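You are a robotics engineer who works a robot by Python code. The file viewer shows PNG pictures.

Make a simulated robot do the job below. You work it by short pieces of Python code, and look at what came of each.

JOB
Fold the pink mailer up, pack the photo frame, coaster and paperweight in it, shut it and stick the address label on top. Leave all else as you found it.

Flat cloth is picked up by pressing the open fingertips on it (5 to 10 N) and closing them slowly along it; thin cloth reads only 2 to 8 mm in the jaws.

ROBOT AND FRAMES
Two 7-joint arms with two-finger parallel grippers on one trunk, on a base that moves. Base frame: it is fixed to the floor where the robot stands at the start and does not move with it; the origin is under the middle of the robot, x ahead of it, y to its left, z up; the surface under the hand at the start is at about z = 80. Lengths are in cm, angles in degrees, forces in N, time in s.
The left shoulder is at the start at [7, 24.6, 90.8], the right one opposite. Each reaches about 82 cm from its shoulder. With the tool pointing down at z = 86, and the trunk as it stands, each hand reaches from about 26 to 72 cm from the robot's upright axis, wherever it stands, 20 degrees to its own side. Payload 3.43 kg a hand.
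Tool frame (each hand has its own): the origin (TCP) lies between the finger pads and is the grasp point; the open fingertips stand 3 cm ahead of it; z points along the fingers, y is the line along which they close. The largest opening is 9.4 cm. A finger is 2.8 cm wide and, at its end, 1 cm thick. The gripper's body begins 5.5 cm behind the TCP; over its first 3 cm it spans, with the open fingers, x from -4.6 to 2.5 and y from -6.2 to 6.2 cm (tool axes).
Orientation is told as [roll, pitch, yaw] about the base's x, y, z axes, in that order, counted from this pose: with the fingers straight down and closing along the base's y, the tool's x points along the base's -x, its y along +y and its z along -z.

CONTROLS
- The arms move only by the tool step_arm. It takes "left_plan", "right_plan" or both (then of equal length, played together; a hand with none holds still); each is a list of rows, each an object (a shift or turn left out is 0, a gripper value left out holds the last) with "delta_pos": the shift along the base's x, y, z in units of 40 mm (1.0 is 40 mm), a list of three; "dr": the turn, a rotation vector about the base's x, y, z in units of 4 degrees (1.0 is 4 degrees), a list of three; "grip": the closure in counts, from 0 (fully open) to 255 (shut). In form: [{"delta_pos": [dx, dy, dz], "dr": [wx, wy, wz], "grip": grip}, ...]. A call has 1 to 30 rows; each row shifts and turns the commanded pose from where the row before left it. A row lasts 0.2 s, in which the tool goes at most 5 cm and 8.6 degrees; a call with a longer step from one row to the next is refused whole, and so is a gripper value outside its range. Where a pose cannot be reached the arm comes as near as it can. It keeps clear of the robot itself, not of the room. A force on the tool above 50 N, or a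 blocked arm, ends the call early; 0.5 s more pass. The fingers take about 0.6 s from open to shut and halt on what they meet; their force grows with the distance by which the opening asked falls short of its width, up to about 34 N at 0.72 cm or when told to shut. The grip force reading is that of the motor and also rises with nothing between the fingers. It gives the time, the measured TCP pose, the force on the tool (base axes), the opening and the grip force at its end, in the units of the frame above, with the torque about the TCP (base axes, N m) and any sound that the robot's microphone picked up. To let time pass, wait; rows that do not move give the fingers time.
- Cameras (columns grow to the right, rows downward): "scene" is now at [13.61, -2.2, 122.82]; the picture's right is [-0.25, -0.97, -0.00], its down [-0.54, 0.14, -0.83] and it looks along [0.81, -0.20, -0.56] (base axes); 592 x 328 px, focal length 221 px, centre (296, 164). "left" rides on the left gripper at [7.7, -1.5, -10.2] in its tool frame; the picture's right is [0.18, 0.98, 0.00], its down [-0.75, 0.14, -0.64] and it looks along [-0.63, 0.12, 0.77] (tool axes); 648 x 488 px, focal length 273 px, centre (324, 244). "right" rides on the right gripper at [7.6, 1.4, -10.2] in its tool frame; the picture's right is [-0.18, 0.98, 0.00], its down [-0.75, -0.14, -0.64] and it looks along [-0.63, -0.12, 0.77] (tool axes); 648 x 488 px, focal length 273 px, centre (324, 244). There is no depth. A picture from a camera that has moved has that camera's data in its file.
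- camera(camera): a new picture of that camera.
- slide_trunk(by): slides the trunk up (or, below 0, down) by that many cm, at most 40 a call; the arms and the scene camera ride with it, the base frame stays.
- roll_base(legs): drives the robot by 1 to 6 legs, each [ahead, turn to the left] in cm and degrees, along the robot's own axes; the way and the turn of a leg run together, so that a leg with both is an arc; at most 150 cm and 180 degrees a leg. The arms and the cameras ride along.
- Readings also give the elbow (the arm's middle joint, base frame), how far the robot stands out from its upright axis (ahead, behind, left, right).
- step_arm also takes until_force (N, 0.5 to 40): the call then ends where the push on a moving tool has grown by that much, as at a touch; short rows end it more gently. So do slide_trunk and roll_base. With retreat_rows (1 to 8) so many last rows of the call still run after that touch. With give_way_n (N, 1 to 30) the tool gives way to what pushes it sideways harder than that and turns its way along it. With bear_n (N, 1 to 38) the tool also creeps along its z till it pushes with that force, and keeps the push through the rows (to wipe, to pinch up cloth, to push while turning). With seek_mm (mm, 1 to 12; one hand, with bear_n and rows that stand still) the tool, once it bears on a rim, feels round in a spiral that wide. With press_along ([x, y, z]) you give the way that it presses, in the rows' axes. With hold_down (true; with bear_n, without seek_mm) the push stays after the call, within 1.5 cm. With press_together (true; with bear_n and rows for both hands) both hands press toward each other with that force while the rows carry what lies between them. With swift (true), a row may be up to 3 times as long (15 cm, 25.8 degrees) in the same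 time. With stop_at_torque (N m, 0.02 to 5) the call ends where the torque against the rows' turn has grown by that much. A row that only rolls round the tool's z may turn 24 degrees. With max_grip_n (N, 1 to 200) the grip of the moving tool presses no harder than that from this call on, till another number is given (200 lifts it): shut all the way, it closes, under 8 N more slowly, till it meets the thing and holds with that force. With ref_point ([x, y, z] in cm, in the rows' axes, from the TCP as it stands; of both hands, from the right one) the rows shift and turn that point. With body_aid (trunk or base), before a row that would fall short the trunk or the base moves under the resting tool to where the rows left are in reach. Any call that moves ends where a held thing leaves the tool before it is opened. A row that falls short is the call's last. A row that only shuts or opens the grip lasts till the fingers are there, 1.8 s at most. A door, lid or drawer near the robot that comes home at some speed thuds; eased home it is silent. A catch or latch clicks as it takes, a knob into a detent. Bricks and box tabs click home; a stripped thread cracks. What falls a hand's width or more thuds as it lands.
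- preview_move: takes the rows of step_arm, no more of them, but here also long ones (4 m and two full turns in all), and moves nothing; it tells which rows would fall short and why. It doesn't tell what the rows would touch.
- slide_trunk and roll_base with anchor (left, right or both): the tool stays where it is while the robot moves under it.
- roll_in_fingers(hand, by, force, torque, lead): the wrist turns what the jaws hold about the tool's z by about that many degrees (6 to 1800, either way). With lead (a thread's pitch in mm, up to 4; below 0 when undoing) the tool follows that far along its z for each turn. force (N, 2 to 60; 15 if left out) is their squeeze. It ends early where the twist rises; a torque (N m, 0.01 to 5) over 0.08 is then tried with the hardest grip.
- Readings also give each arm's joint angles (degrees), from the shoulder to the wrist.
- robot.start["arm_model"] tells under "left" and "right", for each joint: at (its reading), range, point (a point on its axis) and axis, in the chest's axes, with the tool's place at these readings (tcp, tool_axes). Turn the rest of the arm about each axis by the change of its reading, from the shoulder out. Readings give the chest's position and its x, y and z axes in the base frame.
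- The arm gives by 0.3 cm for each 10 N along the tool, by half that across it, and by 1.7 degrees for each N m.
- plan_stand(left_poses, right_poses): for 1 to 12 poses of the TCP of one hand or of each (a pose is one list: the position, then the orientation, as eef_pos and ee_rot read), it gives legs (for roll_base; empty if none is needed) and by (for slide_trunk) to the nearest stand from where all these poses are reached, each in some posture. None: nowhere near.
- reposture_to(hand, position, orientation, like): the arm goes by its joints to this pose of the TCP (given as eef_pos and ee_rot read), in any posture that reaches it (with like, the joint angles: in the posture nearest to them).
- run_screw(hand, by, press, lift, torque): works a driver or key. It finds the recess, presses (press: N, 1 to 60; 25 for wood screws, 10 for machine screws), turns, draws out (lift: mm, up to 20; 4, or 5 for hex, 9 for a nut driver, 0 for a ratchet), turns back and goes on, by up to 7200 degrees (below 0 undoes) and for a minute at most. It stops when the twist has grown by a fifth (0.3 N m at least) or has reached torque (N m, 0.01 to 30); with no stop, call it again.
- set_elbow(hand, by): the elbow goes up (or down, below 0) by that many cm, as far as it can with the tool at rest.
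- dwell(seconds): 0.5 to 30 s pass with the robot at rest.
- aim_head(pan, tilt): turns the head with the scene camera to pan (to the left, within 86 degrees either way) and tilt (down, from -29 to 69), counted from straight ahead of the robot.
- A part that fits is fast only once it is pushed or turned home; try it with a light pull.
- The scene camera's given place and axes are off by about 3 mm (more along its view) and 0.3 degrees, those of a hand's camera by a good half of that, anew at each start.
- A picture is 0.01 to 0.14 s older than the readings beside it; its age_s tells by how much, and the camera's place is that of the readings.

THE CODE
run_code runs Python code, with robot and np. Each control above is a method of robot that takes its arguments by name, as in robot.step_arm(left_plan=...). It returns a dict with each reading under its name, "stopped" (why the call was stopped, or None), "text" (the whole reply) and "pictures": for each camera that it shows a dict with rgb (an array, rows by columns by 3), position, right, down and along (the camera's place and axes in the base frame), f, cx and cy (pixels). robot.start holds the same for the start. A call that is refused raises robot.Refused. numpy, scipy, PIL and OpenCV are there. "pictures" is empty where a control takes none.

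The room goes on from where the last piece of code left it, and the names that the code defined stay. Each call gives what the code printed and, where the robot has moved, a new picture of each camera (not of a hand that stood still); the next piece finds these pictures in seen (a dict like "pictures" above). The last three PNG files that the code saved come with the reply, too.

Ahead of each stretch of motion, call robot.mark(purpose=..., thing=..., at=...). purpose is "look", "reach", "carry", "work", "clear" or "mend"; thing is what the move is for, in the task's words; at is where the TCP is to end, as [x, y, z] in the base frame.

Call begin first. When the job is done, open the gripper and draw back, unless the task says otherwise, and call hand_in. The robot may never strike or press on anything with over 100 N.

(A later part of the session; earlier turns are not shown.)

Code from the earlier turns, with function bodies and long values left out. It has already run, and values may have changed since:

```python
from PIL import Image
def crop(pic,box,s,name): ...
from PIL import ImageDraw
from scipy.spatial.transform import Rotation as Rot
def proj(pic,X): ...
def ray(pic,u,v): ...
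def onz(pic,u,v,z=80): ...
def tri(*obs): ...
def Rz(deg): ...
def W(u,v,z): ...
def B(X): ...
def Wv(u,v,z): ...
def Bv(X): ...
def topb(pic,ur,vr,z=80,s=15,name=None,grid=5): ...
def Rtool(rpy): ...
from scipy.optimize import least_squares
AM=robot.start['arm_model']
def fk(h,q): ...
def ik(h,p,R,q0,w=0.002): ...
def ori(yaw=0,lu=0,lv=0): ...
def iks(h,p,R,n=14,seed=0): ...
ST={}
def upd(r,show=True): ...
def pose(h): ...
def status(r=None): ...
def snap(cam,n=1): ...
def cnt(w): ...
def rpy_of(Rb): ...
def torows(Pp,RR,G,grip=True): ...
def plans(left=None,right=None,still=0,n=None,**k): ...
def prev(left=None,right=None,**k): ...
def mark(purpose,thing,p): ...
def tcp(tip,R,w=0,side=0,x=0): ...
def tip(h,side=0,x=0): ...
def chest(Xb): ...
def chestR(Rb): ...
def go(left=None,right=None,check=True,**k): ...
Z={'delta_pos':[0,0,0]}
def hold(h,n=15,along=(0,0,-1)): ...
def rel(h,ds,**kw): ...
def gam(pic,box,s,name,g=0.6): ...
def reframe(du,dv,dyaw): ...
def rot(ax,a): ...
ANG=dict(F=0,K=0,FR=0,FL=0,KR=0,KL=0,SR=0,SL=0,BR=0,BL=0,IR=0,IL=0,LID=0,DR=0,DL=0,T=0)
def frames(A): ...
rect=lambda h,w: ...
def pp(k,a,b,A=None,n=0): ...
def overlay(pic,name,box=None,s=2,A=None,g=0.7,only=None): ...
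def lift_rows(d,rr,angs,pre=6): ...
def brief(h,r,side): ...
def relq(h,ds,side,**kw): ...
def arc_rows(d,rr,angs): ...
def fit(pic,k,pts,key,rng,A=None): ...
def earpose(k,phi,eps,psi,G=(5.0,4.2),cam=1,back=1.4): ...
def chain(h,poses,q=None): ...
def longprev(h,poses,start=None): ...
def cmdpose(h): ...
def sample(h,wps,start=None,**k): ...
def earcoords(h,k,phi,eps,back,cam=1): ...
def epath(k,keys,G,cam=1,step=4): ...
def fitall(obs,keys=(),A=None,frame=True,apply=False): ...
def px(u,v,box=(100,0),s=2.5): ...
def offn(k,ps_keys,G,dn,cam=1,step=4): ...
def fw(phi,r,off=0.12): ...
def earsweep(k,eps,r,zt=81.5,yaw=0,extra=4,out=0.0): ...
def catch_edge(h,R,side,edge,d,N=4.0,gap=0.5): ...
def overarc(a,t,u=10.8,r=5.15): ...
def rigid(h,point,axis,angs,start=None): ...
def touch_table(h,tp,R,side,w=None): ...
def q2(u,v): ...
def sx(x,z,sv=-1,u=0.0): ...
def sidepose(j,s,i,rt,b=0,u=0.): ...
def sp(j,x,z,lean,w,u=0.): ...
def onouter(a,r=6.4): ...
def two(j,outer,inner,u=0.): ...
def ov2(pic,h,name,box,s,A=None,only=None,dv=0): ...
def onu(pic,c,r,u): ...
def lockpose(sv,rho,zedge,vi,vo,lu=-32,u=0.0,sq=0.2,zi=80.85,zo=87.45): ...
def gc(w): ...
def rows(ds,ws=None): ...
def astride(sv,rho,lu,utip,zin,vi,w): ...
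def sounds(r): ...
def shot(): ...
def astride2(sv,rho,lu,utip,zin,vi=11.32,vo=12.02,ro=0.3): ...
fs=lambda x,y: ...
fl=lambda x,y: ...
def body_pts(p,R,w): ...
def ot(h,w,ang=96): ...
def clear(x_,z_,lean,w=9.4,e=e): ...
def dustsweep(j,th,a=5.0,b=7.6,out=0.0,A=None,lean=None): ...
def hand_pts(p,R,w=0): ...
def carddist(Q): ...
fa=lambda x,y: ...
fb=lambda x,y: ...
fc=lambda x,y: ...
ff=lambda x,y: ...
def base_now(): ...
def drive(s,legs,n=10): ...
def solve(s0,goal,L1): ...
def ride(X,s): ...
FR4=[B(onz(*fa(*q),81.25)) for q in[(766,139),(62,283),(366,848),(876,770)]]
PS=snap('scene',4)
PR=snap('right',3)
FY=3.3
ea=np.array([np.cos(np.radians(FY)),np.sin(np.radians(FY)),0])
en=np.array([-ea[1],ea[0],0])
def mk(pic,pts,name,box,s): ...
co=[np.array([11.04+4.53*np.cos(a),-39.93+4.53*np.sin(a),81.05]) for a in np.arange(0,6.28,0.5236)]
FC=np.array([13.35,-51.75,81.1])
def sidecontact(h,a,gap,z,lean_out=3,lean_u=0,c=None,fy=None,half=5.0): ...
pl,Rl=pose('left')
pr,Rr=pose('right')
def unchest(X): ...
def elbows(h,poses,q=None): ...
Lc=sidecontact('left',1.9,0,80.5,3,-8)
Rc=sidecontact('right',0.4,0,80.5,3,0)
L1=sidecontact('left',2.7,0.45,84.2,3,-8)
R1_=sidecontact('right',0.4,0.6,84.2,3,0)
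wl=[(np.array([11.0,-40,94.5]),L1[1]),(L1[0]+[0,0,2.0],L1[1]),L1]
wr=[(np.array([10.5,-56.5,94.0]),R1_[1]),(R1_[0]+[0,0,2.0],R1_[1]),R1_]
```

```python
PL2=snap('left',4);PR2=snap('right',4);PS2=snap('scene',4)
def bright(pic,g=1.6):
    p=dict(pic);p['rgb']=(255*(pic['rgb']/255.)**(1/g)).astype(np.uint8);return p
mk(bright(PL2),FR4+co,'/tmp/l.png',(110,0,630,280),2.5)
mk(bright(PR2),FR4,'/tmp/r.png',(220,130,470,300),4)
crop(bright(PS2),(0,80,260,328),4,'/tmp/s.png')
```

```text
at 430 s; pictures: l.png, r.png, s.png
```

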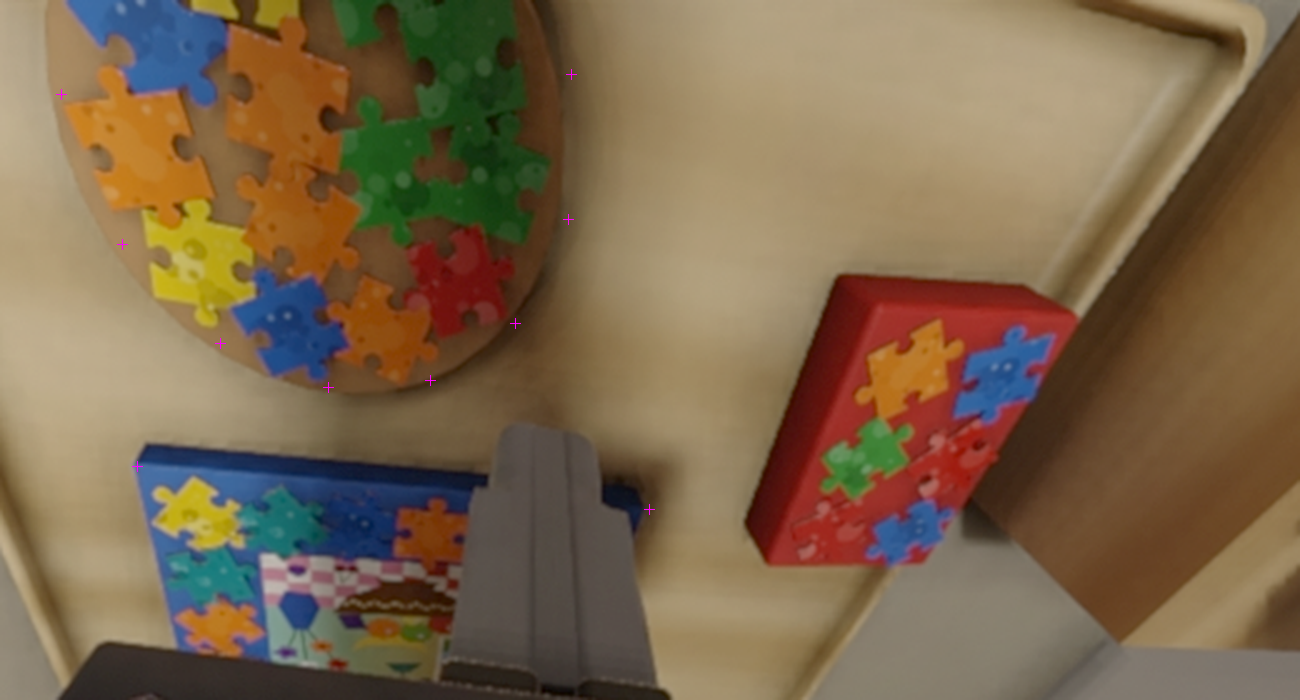

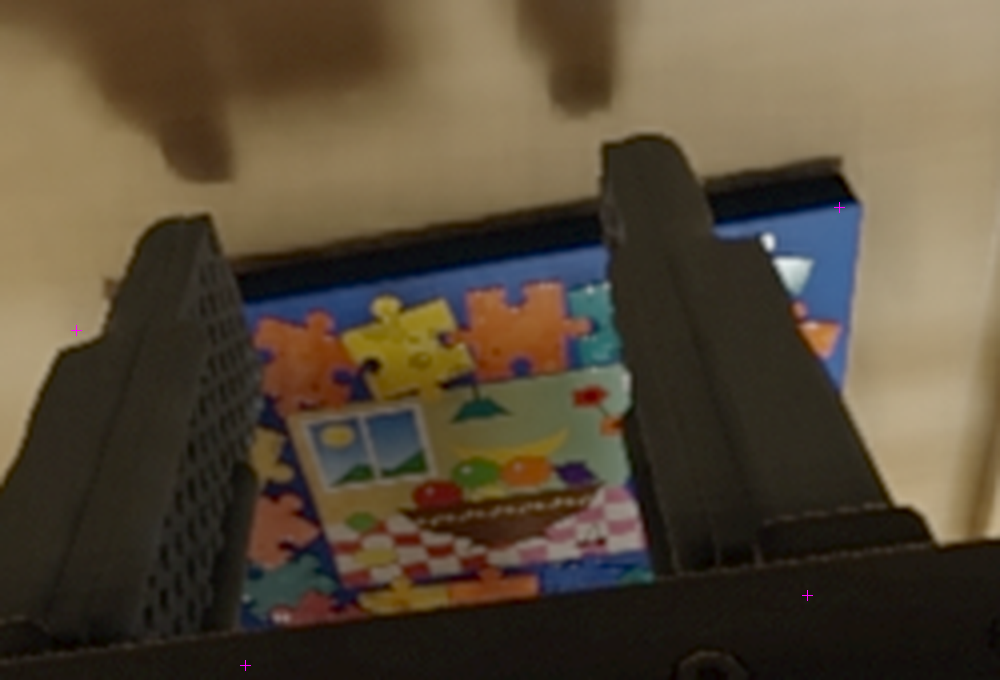

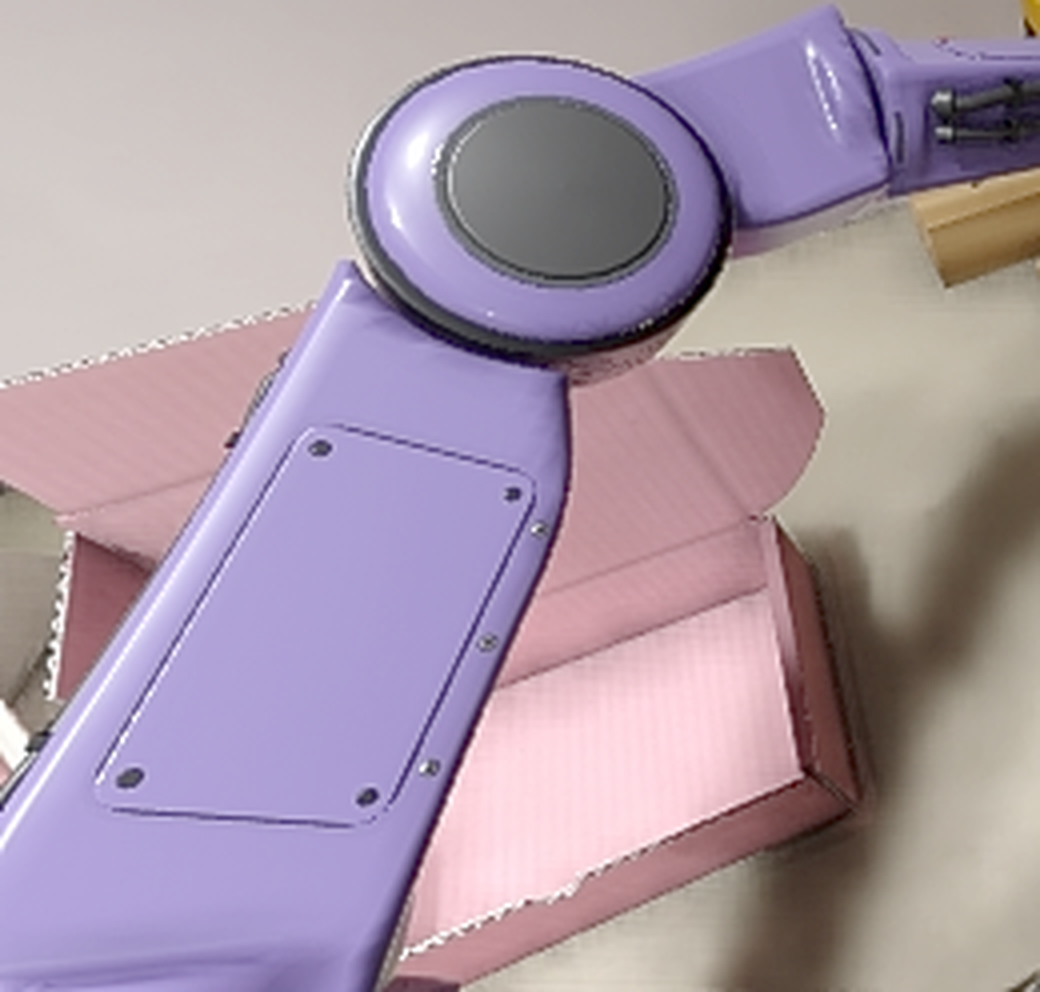

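```python
def T2(*obs):
    A_=np.zeros((3,3));b=np.zeros(3)
    for pic,x,y in obs:
        d=ray(pic,x,y);d=d/np.linalg.norm(d);M=np.eye(3)-np.outer(d,d);A_+=M;b+=M@pic['position']
    X=np.linalg.solve(A_,b)
    return B(X).round(2),[np.round(proj(pic,X)-[x,y],1).tolist() for pic,x,y in obs]
print('NL',T2((PL2,164.8,186.4),(PR,219.3,140.5)))
print('NR',T2((PR2,435,180.8),(PR,134.3,32)))
print('FL',T2((PL2,367.2,202.4),(PR,135.8,191.5)))
for z in(80.3,80.45,80.6):
    print(z,'NLb',B(onz(PL2,110+146/2.5,445/2.5,z)).round(2),'FLb',B(onz(PL2,110+637/2.5,489/2.5,z)).round(2),'NRb',B(onz(PR2,220+838/4,130+172/4,z)).round(2))
for z in(81.0,81.25):
    print(z,'NL',B(onz(PL2,164.8,186.4,z)).round(2),'FL',B(onz(PL2,367.2,202.4,z)).round(2),'NR',B(onz(PR2,435,180.8,z)).round(2),'Rmid',B(onz(PR2,220+245/4,130+303/4,z)).round(2))
# paperweight
print('PW top near-left',T2((PL2,110+882/2.5,306/2.5),(PR,20+549/4,10+930/4)))
print('PW top near-right',T2((PL2,110+770/2.5,563/2.5),(PR,20+328/4,10+775/4)))
print('PW top far-right',T2((PL2,110+922/2.5,563/2.5),(PR,20+245/4,10+848/4)))
print('PW top far-left',T2((PL2,110+1076/2.5,315/2.5),(PR,20+467/4,10+988/4)))
print('PW bot near-left',T2((PL2,110+840/2.5,275/2.5),(PR,20+579/4,10+890/4)))
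print('PW bot near-right',T2((PL2,110+746/2.5,525/2.5),(PR,20+365/4,10+740/4)))
A0={'DL':84}
overlay(PS,'/tmp/a.png',(0,120,240,328),4,{**ANG,**A0});overlay(PS2,'/tmp/b.png',(0,120,240,328),4,{**ANG,**A0})
```

```text
NL (array([  6.64, -47.25,  80.97]), [[-1.3, -1.3], [-1.0, -0.2]])
NR (array([  7.03, -57.1 ,  81.13]), [[0.5, -0.7], [0.0, 0.8]])
FL (array([ 19.59, -46.41,  81.04]), [[-0.7, -0.8], [-0.7, 0.2]])
80.3 NLb [  6.76 -47.14  80.3 ] FLb [ 19.64 -46.4   80.3 ] NRb [  7.18 -57.18  80.3 ]
80.45 NLb [  6.81 -47.04  80.45] FLb [ 19.57 -46.31  80.45] NRb [  7.24 -57.27  80.45]
80.6 NLb [  6.85 -46.94  80.6 ] FLb [ 19.5  -46.21  80.6 ] NRb [  7.29 -57.36  80.6 ]
81.0 NL [  6.71 -47.31  81.  ] FL [ 19.68 -46.49  81.  ] NR [  7.   -56.97  81.  ] Rmid [ 17.47 -56.39  81.  ]
81.25 NL [  6.8  -47.14  81.25] FL [ 19.56 -46.33  81.25] NR [  7.1  -57.13  81.25] Rmid [ 17.4  -56.56  81.25]
PW top near-left (array([ 22.52, -39.84,  82.12]), [[-0.8, -0.9], [-0.5, 0.2]])
PW top near-right (array([ 23.6 , -47.09,  82.09]), [[-0.6, -0.7], [-0.6, 0.3]])
PW top far-right (array([ 28.35, -46.31,  82.22]), [[-0.9, -0.8], [-0.7, 0.4]])
PW top far-left (array([ 27.13, -39.05,  82.29]), [[-1.1, -0.9], [-0.6, 0.3]])
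PW bot near-left (array([ 22.45, -39.82,  80.1 ]), [[-1.3, -1.7], [-1.0, 0.3]])
PW bot near-right (array([ 23.54, -47.1 ,  80.25]), [[-0.6, -0.6], [-0.6, 0.2]])
at 430 s; pictures: a.png, b.png
```

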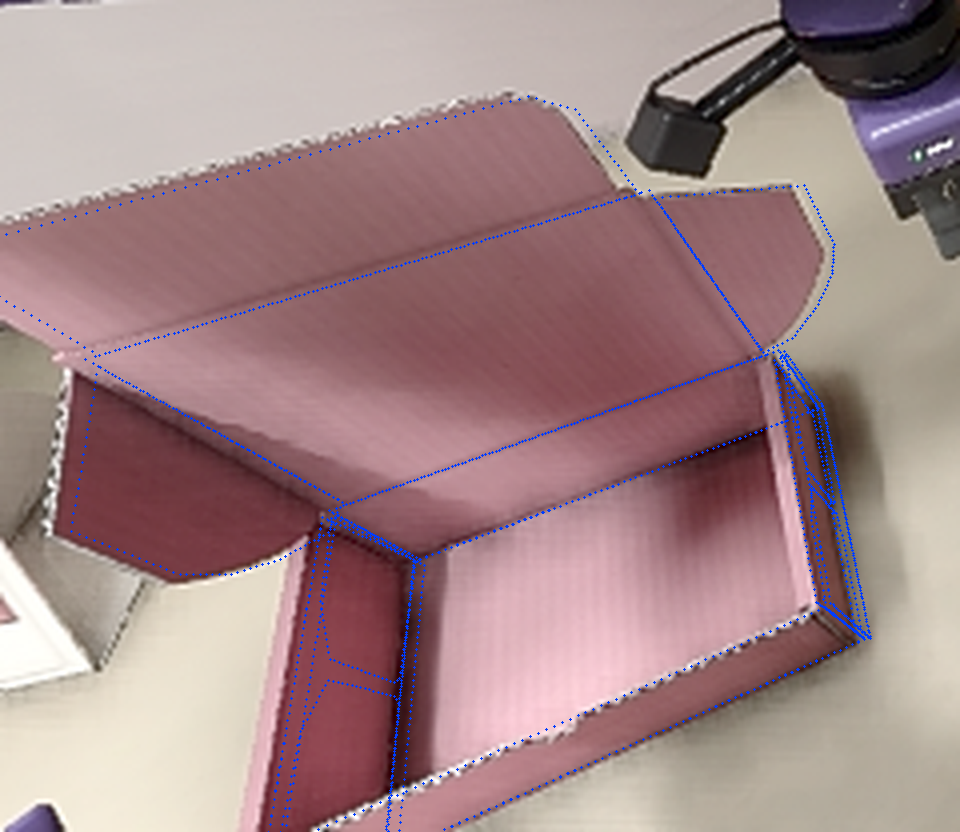

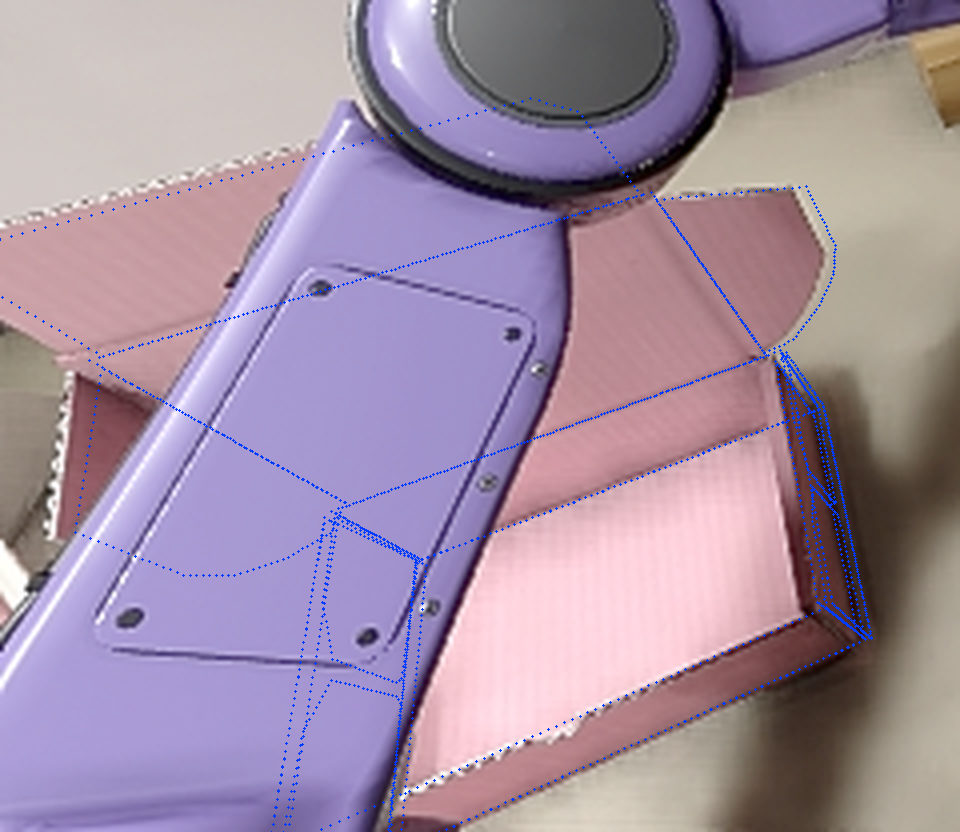

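```python
a=topb(bright(PS),(-14,12),(-18,16),z=87.45,s=25,grid=0);b=topb(bright(PS2),(-14,12),(-18,16),z=87.45,s=25,grid=0)
a=np.asarray(a.convert('L'));b=np.asarray(b.convert('L'))
Image.fromarray(np.dstack([a,b,b])).save('/tmp/a.png')
q=np.array(ST['left_joint angles']);
def elbowaxis(h,q):
    m=AM[h];R=np.eye(3)
    for i in range(3):
        a=np.array(m['axis'][i]);R=R@Rot.from_rotvec(a/np.linalg.norm(a)*np.radians(q[i]-m['at'][i])).as_matrix()
    return Bv(np.array(ST['chest axes']).T@(R@np.array(m['axis'][3])))
ax=elbowaxis('left',q);E=B(ST['left_elbow']);print(ax,E)
pts=[E+s*ax*k+r_*(np.cos(t)*np.cross(ax,[1,0,0])/np.linalg.norm(np.cross(ax,[1,0,0]))+np.sin(t)*np.cross(ax,np.cross(ax,[1,0,0]))/np.linalg.norm(np.cross(ax,[1,0,0]))) for s,k,r_ in[(1,4,5.5),(-1,4,5.5)] for t in np.arange(0,6.28,0.2)]
mk(bright(PS2),pts+[E],'/tmp/b.png',(40,60,240,220),4)
pts=np.array(pts);print(pts[:,0].max(),pts[pts[:,0].argmax()],pts[:,2].min(),pts[pts[:,2].argmin()])
```

```text
[ 0.57  0.4  -0.72] [  2.08 -13.01 114.73]
8.863230230347522 [  8.86 -13.34 114.34] 108.02787997203505 [  1.11 -13.63 108.03]
at 430 s; pictures: a.png, b.png
```

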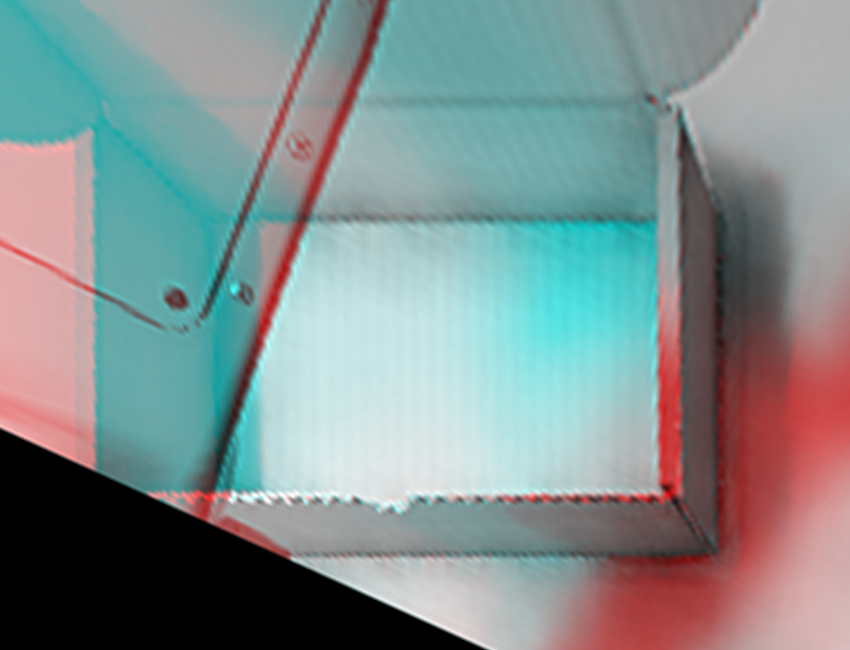

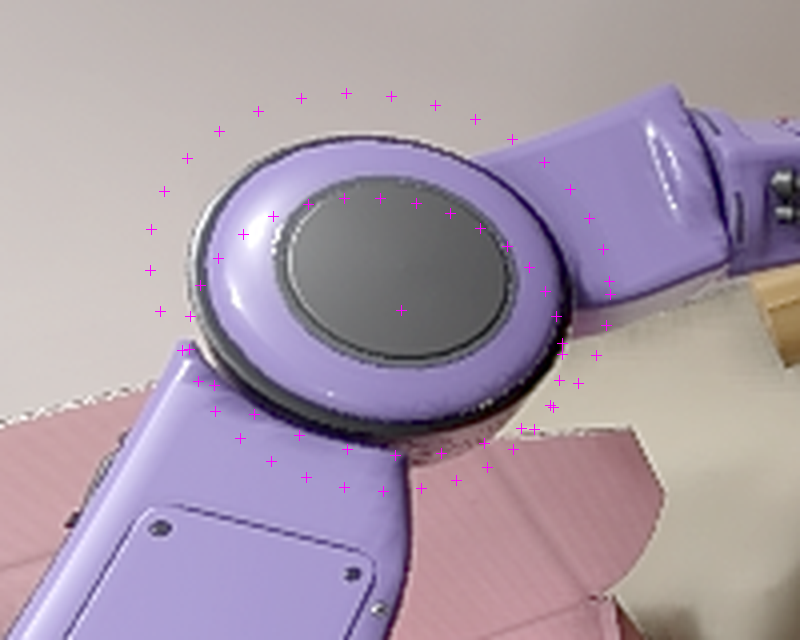

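```python
FC=np.array([13.4,-51.77,81.1]);FY=3.45
La=sidecontact('left',2.3,0.35,81.6,3,-8);Ra=sidecontact('right',0.35,0.4,81.6,3,0)
Lb=sidecontact('left',2.3,0.35,80.25,3,-8);Rb=sidecontact('right',0.35,0.4,80.15,3,0)
pa=plans([La],[Ra],n=3)
pb={'left_plan':rows([(Lb[0]-La[0])/6]*6),'right_plan':rows([(Rb[0]-Ra[0])/6]*6)}
r=upd(robot.step_arm(left_plan=pa['left_plan']+pb['left_plan'],right_plan=pa['right_plan']+pb['right_plan'],until_force=4))
print(tip('left',0,-1.4),tip('right',1,-1.4),tip('right',-1,-1.4))
```

```text
t 432.5 stopped: stopped in row 9 (left hand): the force on the tool changed by as much as was asked; the commanded pose now lies on the row's line, as far along as the tool got
  left p [ 15.03 -44.8   83.72] z [ 0.14 -0.04 -0.99] x [-0.06  1.   -0.05] F [0.5 0.2 0.5] w 0.01 g 26.7 q [110, -5, 51, 62, -37, -75, 13]
  right p [ 14.1  -58.69  83.58] z [-0.    0.05 -1.  ] x [ 0.06 -1.   -0.05] F [ 0.3 -0.4  0.5] w 5.04 g 0.1 q [104, 17, 55, 55, -32, -88, -63]
  > left joints allow a turn about the tool's z of: [200.0, -150.0]
  > right joints allow a turn about the tool's z of: [270.0, -120.0]
  > stops so far: 1, the hardest at 63 N
  > stopped in row 9 (left hand): the force on the tool changed by as much as was asked; the commanded pose now lies on the row's line, as far along as the tool got
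[ 15.54 -46.32  80.83] [ 11.49 -57.29  80.66] [ 16.52 -57.    80.65]
at 432 s; pictures: scene, right, left
```

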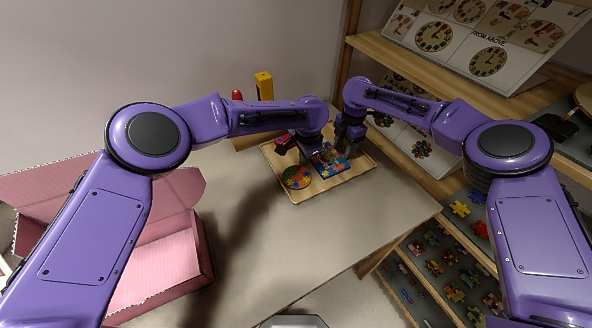

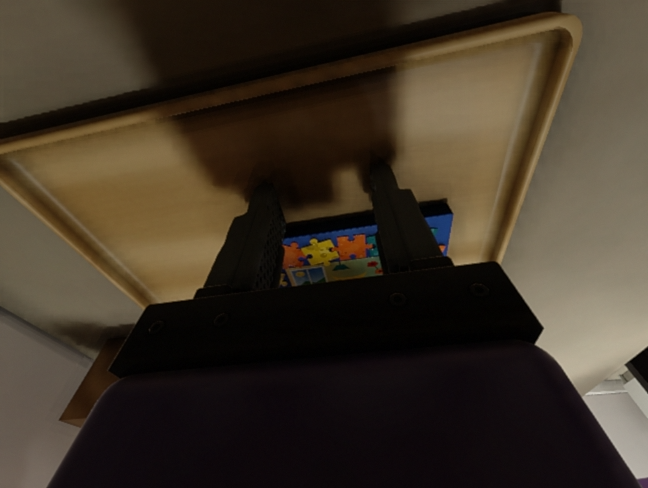

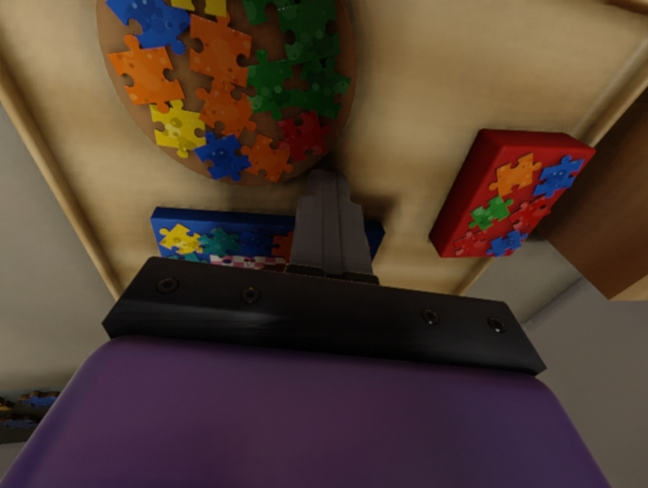

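```python
print(Z)
pr,_=pose('right')
mark('reach','photo frame',pr+en*0.4)
r=upd(robot.step_arm(left_plan=[Z]*8,right_plan=[Z]*8,bear_n=12,press_together=True,ref_point=Wv(*(FC-pr)).tolist()))
print(r['text'])
print(tip('left',0,-1.4),tip('right',1,-1.4),tip('right',-1,-1.4))
```

```text
{'delta_pos': [0, 0, 0]}
t 434.2 stopped: None
  left p [ 15.08 -45.36  83.66] z [ 0.15 -0.03 -0.99] x [-0.06  1.   -0.04] F [-2.  13.2  2.4] w 0.01 g 26.2 q [109, -7, 50, 58, -36, -77, 13]
  right p [ 14.15 -58.37  83.62] z [-0.    0.03 -1.  ] x [ 0.05 -1.   -0.03] F [  1.8 -13.    0.2] w 5.04 g 0.8 q [105, 17, 54, 56, -32, -87, -62]
  > left_mean force: [2.06, 9.23, 1.82]
  > right_mean force: [-2.02, -8.63, 0.18]
  > left joints allow a turn about the tool's z of: [200.0, -140.0]
  > right joints allow a turn about the tool's z of: [270.0, -120.0]
  > stops so far: 1, the hardest at 63 N
t: 434.2
left_eef_pos: [73.79, -63.02, 83.66]
left_ee_rot: [8.3, -2.2, -102.2]
left_contact_force: [1.6, 13.3, 2.4]
left_mean force: [2.06, 9.23, 1.82]
left_torque: [0.41, -0.08, 0.06]
left_gripper_width: 0.01
left_finger_force: 26.2
left_joint angles: [109.4, -7.0, 50.5, 58.4, -35.8, -76.8, 13.0]
left_elbow: [69.15, -29.85, 112.86]
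right_eef_pos: [69.44, -75.31, 83.62]
right_ee_rot: [-0.1, -2.0, 77.6]
right_contact_force: [-1.7, -13.0, 0.2]
right_mean force: [-2.02, -8.63, 0.18]
right_torque: [-0.37, 0.09, -0.32]
right_gripper_width: 5.04
right_finger_force: 0.8
right_joint angles: [104.7, 16.7, 54.4, 56.2, -32.3, -87.2, -62.0]
right_elbow: [37.71, -68.13, 110.78]
left joints allow a turn about the tool's z of: [200.0, -140.0]
right joints allow a turn about the tool's z of: [270.0, -120.0]
trunk travel left (down, up): [-63.1, 20.9]
robot x, y, heading: [30.36, -22.18, -39.7]
stands out: [70.2, 27.2, 30.9, 38.6]
chest position: [30.44, -22.32, 105.06]
chest axes: [[0.7677, -0.6408, 0.0002], [0.6408, 0.7677, 0.0001], [-0.0002, 0.0, 1.0]]
head pan, tilt: [0.0, 49.9]
stops so far: 1, the hardest at 63 N
[ 15.6  -46.85  80.75] [ 11.56 -57.    80.67] [ 16.59 -56.73  80.68]
at 434 s; pictures: scene, right, left
```

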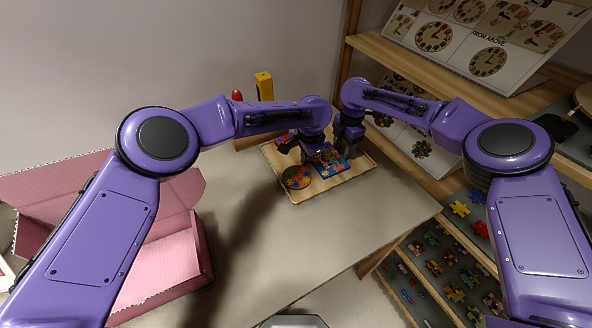

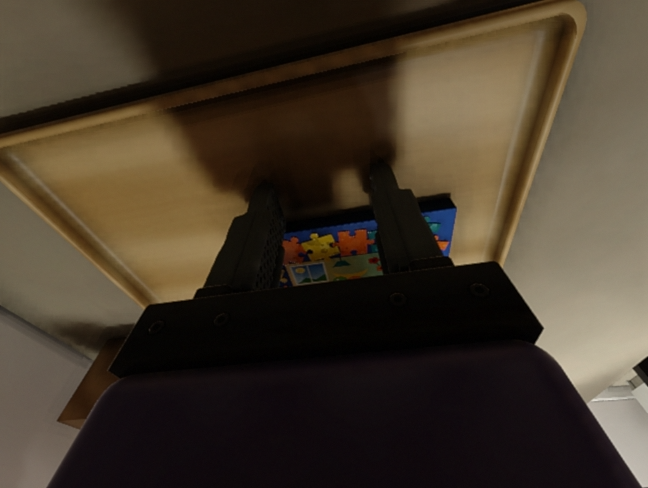

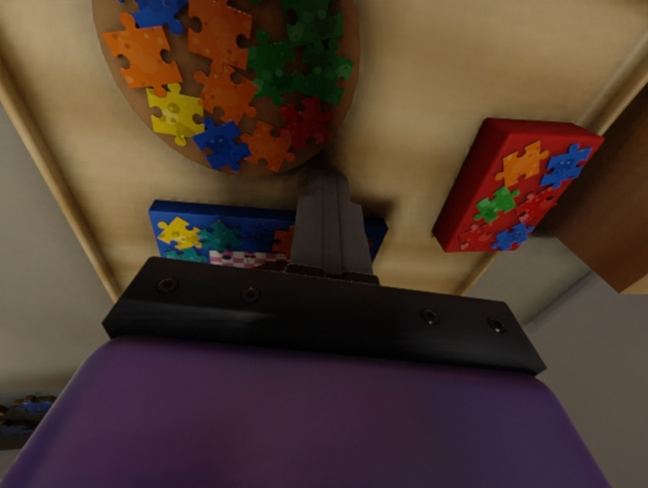

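```python
def rw(d=(0,0,0),r=(0,0,0)): return {'delta_pos':(Wv(*d)/4).tolist(),'dr':(Wv(*r)/4).tolist()}
pr,_=pose('right')
mark('carry','photo frame',np.array([0.8,-7.5,83.4]))
lp=[rw(),rw(),rw((0,0,0.3)),rw((0,0,0.6)),rw((0,0,0.9)),rw((0,0,0.7))]
rp=[rw(r=(0,0,-0.75)),rw(r=(0,0,-0.75))]+lp[2:]
r=upd(robot.step_arm(left_plan=lp,right_plan=rp,bear_n=12,press_together=True,ref_point=Wv(*(FC-pr)).tolist()))
print(Bv(r['left_torque']),Bv(r['right_torque']))
print(tip('left',0,-1.4),tip('right',1,-1.4),tip('right',-1,-1.4))
```

```text
t 435.9 stopped: None
  left p [ 15.1  -45.34  86.05] z [ 0.14 -0.03 -0.99] x [-0.05  1.   -0.03] F [-0.3 11.2  0.2] w 0.01 g 26.4 q [112, -7, 51, 59, -34, -79, 13]
  right p [ 14.02 -58.35  85.86] z [ 0.    0.04 -1.  ] x [ 0.03 -1.   -0.04] F [ -0.7 -10.9   0.1] w 5.01 g 0.1 q [107, 17, 54, 57, -30, -89, -60]
  > left joints allow a turn about the tool's z of: [200.0, -140.0]
  > right joints allow a turn about the tool's z of: [260.0, -120.0]
  > stops so far: 1, the hardest at 63 N
[ 0.35 -0.02  0.05] [-0.34 -0.02 -0.18]
[ 15.61 -46.81  83.13] [ 11.48 -56.9   82.91] [ 16.48 -56.76  82.92]
at 436 s; pictures: scene, right, left
```

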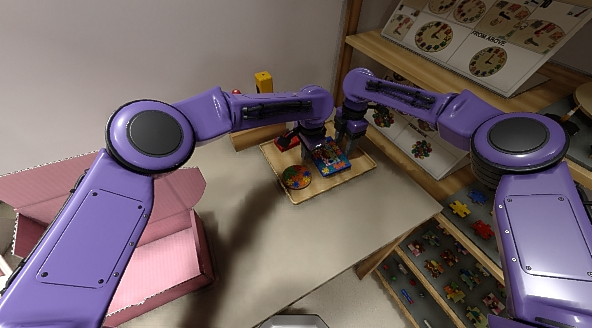

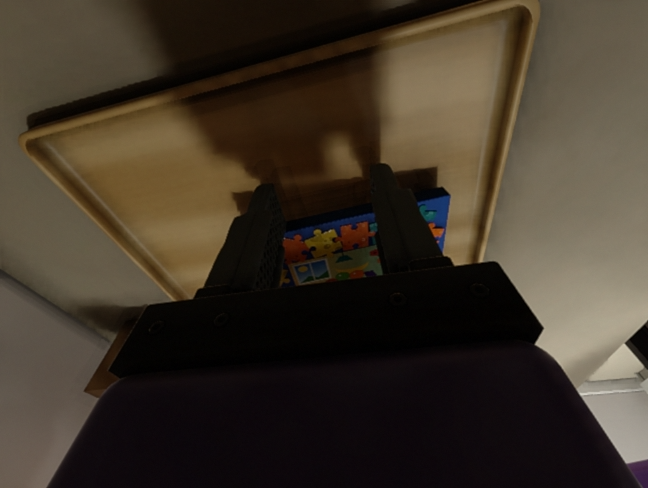

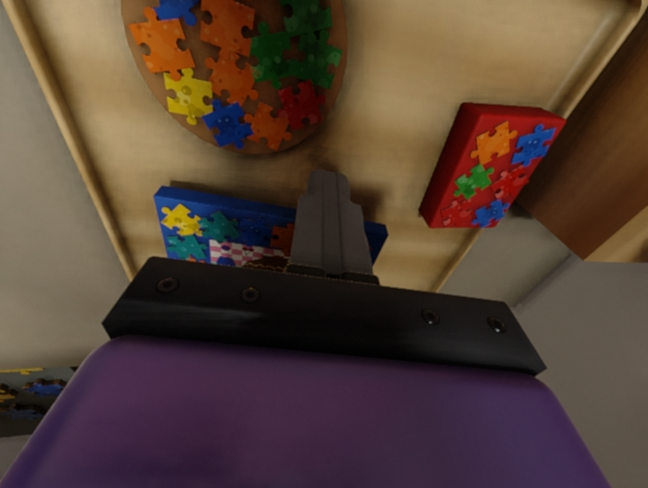

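```python
PLa=seen['left'];PRa=seen['right']
PL3=snap('left',3);PR3=snap('right',3);PS3=snap('scene',4)
crop(bright(PL3),(140,150,400,280),4.5,'/tmp/l.png');crop(bright(PR3,2.0),(220,150,470,300),4.5,'/tmp/r.png');crop(bright(PS3),(280,115,380,195),10,'/tmp/s.png')
print(robot.dwell.__doc__)
```

```text
None
at 436 s; pictures: l.png, r.png, s.png
```

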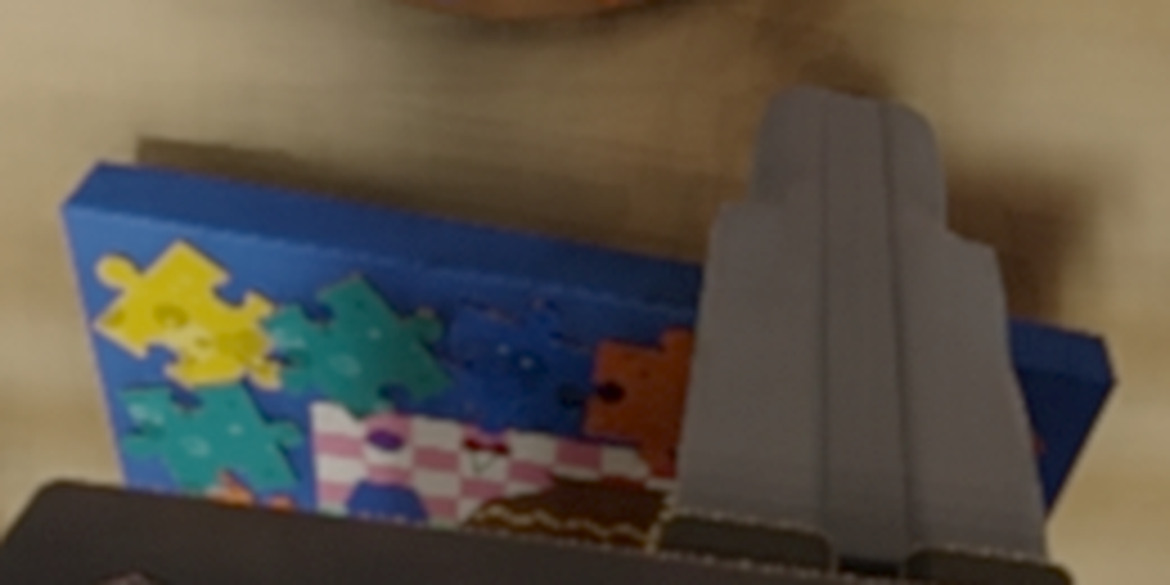

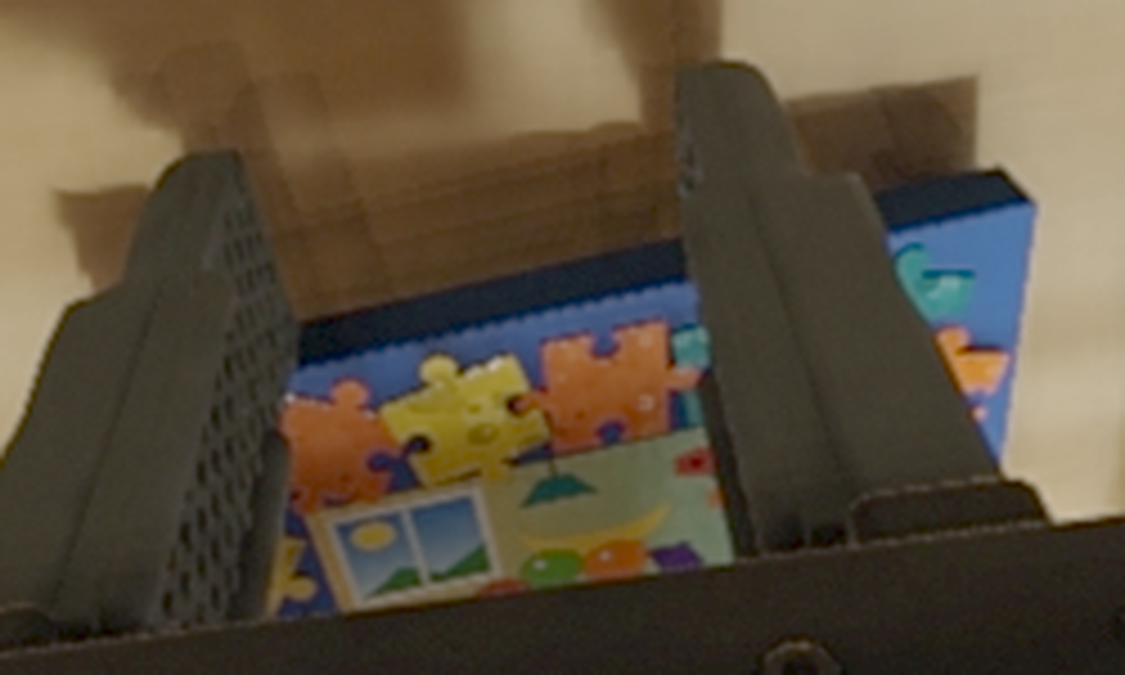

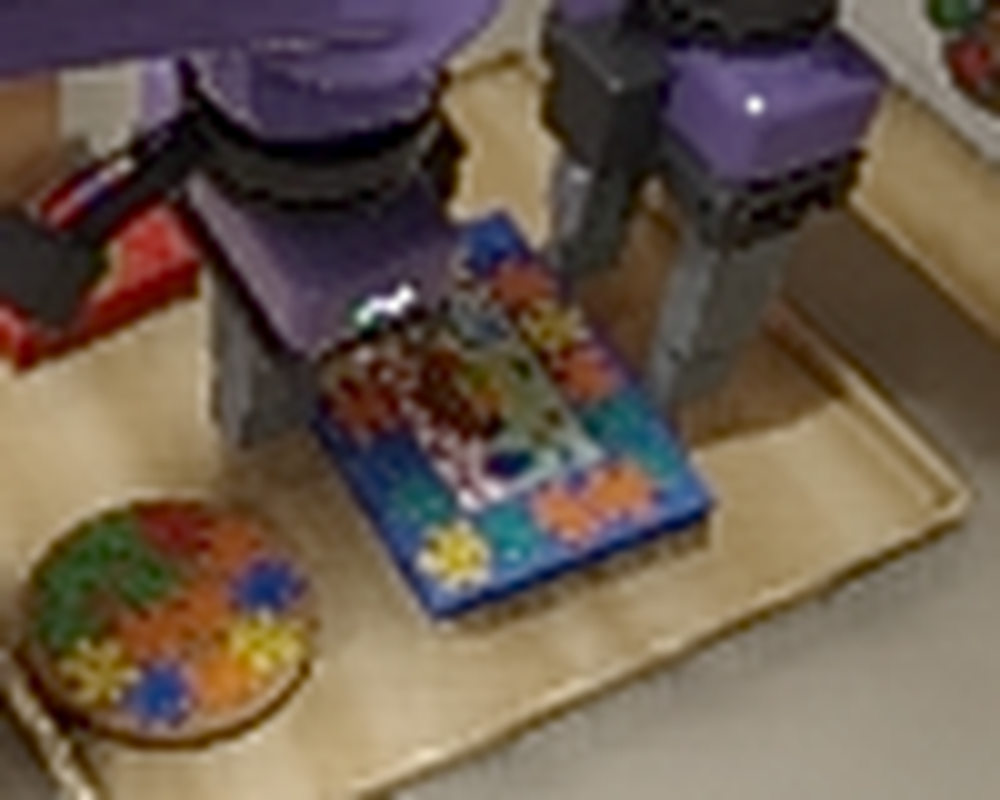

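```python
def framefit(obs,x0,T=0.8):
    def pts(x,l): return x[:3]+Rot.from_euler('xyz',x[3:6],degrees=True).apply(l)
    def f(x):
        e=[]
        for pic,l,px in obs:
            if len(l)==3: e+=list(proj(pic,W(*pts(x,np.array(l,float))))-px)
            else:
                a,b=[proj(pic,W(*pts(x,np.array(k,float)))) for k in l];d=(b-a)/np.linalg.norm(b-a);q=np.array(px)-a;e.append(d[0]*q[1]-d[1]*q[0])
        return np.array(e)
    r=least_squares(f,x0);print(r.x.round(2),r.fun.round(1));return r.x
hl,hw=6.48,4.97
o2=[(PL2,(-hl,hw,0),(164.8,186.4)),(PL2,(hl,hw,0),(367.2,202.4)),(PR2,(-hl,-hw,0),(435,180.8)),(PR2,((-hl,-hw,0),(hl,-hw,0)),(220+245/4,130+303/4))]
x2=framefit(o2,[13.4,-51.8,81.2,0,0,3.4])
o3=[(PL3,(-hl,hw,0),(140+63/4.5,150+209/4.5)),(PL3,(hl,hw,0),(140+1115/4.5,150+381/4.5)),(PR3,(-hl,-hw,0),(220+1036/4.5,150+205/4.5)),(PR3,((-hl,-hw,0),(hl,-hw,0)),(220+300/4.5,150+367/4.5))]
x3=framefit(o3,[13.4,-51.8,83.2,0,0,3.4])
for h,s in(('left',0),('right',1),('right',-1)):
    print(h,s,Rot.from_euler('xyz',x3[3:6],degrees=True).inv().apply(tip(h,s,-1.4)-x3[:3]).round(2))
```

```text
[ 13.44 -51.91  81.19  -2.61   0.29   3.06] [-0.2 -0.2 -1.2  0.7 -1.   0.7 -0.1]
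[ 13.3  -51.86  83.28  -1.26  -6.69   1.21] [ 0.  -0.  -0.2  0.1 -0.1  0.1 -0. ]
left 0 [ 2.38  5.01 -0.32]
right 1 [-1.96 -4.99 -0.25]
right -1 [ 3.02 -4.95 -0.82]
at 436 s; pictures: none, as the robot has not moved
```

```python
pr,_=pose('right');c=np.array([13.3,-51.86,82.9])
mark('mend','photo frame',pr-[0,0,2.25])
lp=[rw((0,0,-d)) for d in(0.6,0.55,0.4,0.3,0.25,0.15)]+[rw()]*2
r=upd(robot.step_arm(left_plan=lp,right_plan=lp,bear_n=12,press_together=True,ref_point=Wv(*(c-pr)).tolist()))
print(Bv(r['left_torque']),Bv(r['right_torque']))
print(tip('left',0,-1.4),tip('right',1,-1.4),tip('right',-1,-1.4))
PL4=snap('left',3);PR4=snap('right',3)
crop(bright(PL4),(140,150,400,280),4.5,'/tmp/l.png');crop(bright(PR4,2.0),(220,150,470,300),4.5,'/tmp/r.png')
```

```text
t 437.8 stopped: None
  left p [ 14.84 -45.44  83.79] z [ 0.14 -0.03 -0.99] x [-0.05  1.   -0.03] F [-0.8 11.5 -0.3] w 0.01 g 26.9 q [110, -7, 50, 58, -35, -77, 12]
  right p [ 13.98 -58.32  83.78] z [ 0.    0.04 -1.  ] x [ 0.03 -1.   -0.04] F [  0.4 -12.5   1. ] w 5.04 g 0.4 q [106, 17, 53, 57, -31, -87, -61]
  > left_mean force: [2.56, 12.35, -0.29]
  > right_mean force: [-3.05, -11.98, 0.09]
  > left joints allow a turn about the tool's z of: [200.0, -140.0]
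  > right joints allow a turn about the tool's z of: [270.0, -120.0]
  > stops so far: 1, the hardest at 63 N
[0.37 0.03 0.06] [-0.36 -0.04 -0.29]
[ 15.34 -46.92  80.87] [ 11.43 -56.87  80.83] [ 16.47 -56.74  80.84]
at 438 s; pictures: scene, right, left, l.png, r.png
```

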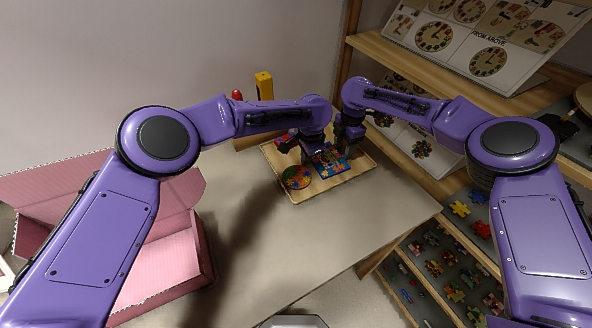

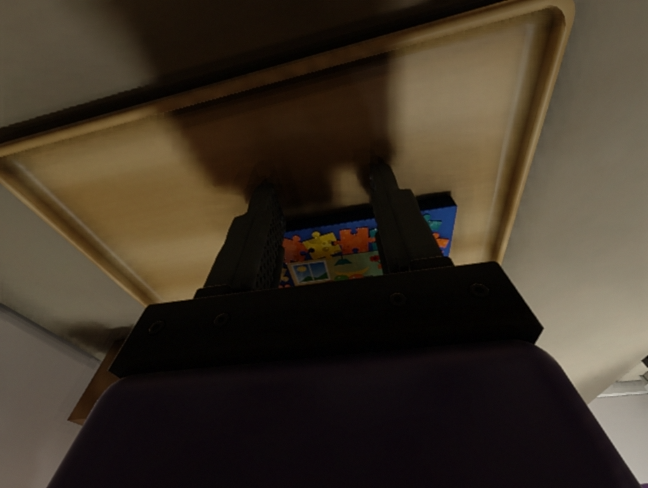

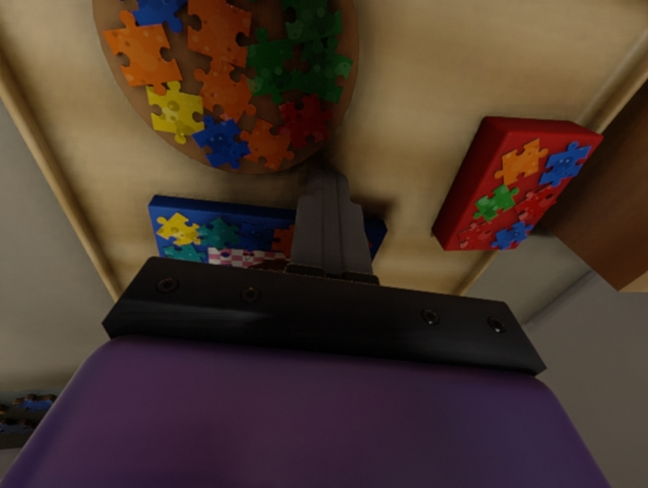

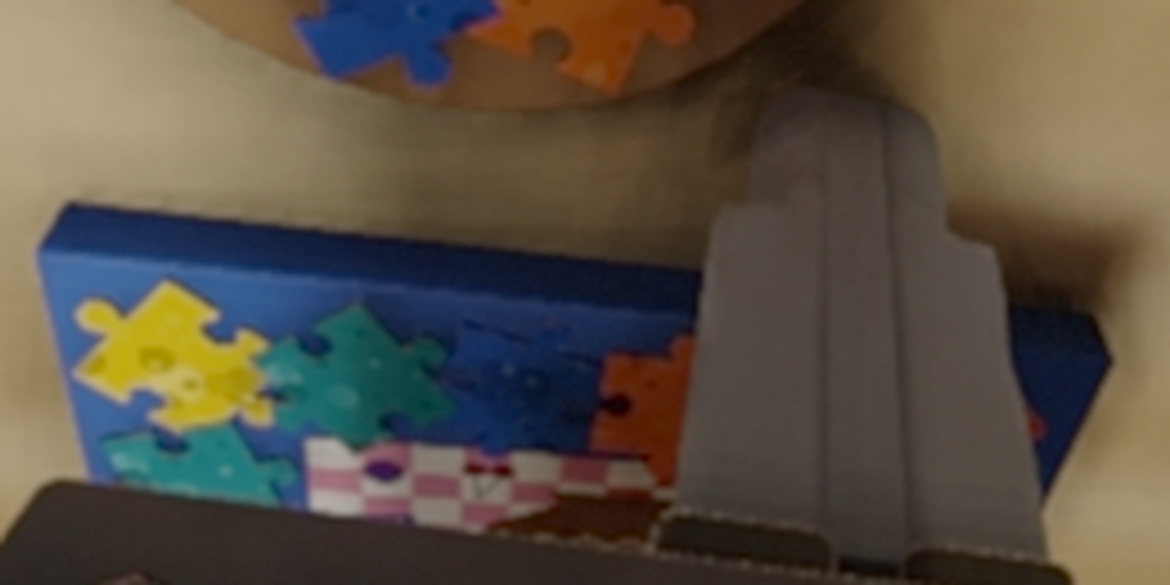

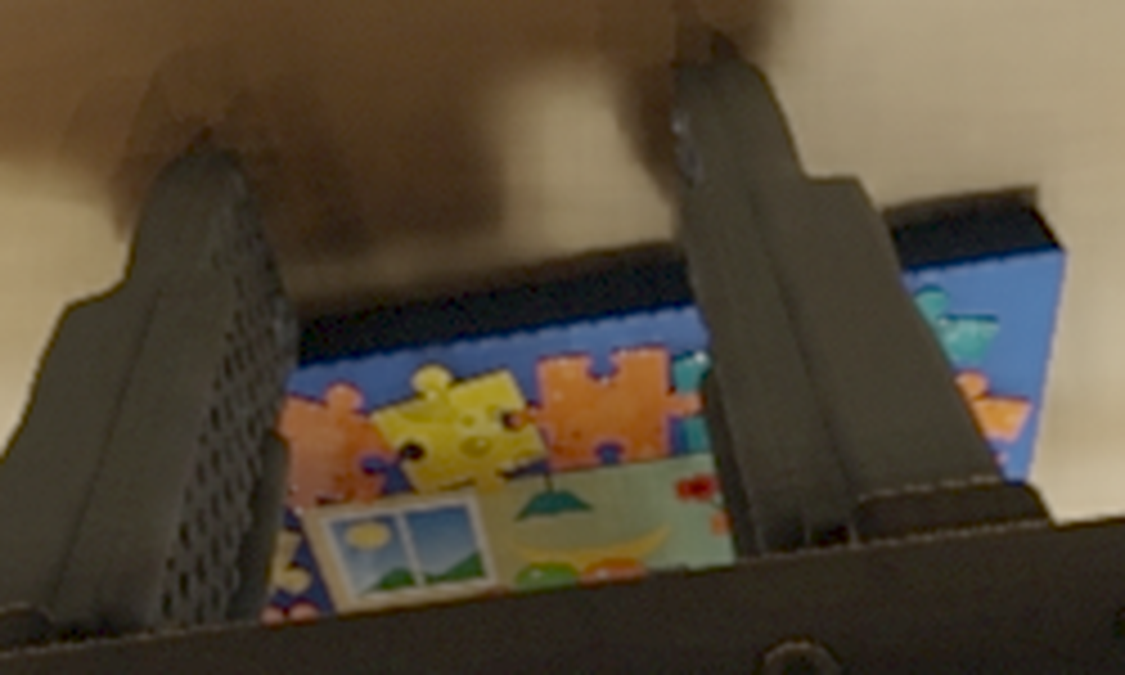

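```python
pr,_=pose('right');c=np.array([13.2,-51.86,80.9])
mark('mend','photo frame',pr+[0,-1.9,-0.15])
lp=[rw((0,-0.5,0)),rw((0,-0.8,0)),rw((0,-0.6,-0.05)),rw((0,0,-0.1))]
r=upd(robot.step_arm(left_plan=lp,right_plan=lp,bear_n=12,press_together=True,ref_point=Wv(*(c-pr)).tolist()))
print(Bv(r['left_torque']),Bv(r['right_torque']))
print(tip('left',0,-1.4),tip('right',1,-1.4),tip('right',-1,-1.4))
PL4=snap('left',3);PR4=snap('right',3)
crop(bright(PL4),(140,150,400,280),4.5,'/tmp/l.png');crop(bright(PR4,2.0),(220,150,470,300),4.5,'/tmp/r.png')
```

```text
t 438.9 stopped: None
  left p [ 14.96 -47.29  83.64] z [ 0.15 -0.03 -0.99] x [-0.05  1.   -0.04] F [ 0.3 10.7  1.3] w 0.01 g 27.3 q [107, -11, 50, 51, -33, -79, 12]
  right p [ 13.95 -60.31  83.68] z [ 0.    0.04 -1.  ] x [ 0.03 -1.   -0.04] F [ 1.2 -9.3 -0.1] w 5.04 g 0.0 q [105, 18, 53, 54, -31, -88, -64]
  > left joints allow a turn about the tool's z of: [190.0, -130.0]
  > right joints allow a turn about the tool's z of: [270.0, -120.0]
  > stops so far: 1, the hardest at 63 N
[ 0.25 -0.05  0.03] [-0.31 -0.   -0.17]
[ 15.47 -48.77  80.73] [ 11.4  -58.85  80.74] [ 16.44 -58.71  80.75]
at 439 s; pictures: scene, right, left, l.png, r.png
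```

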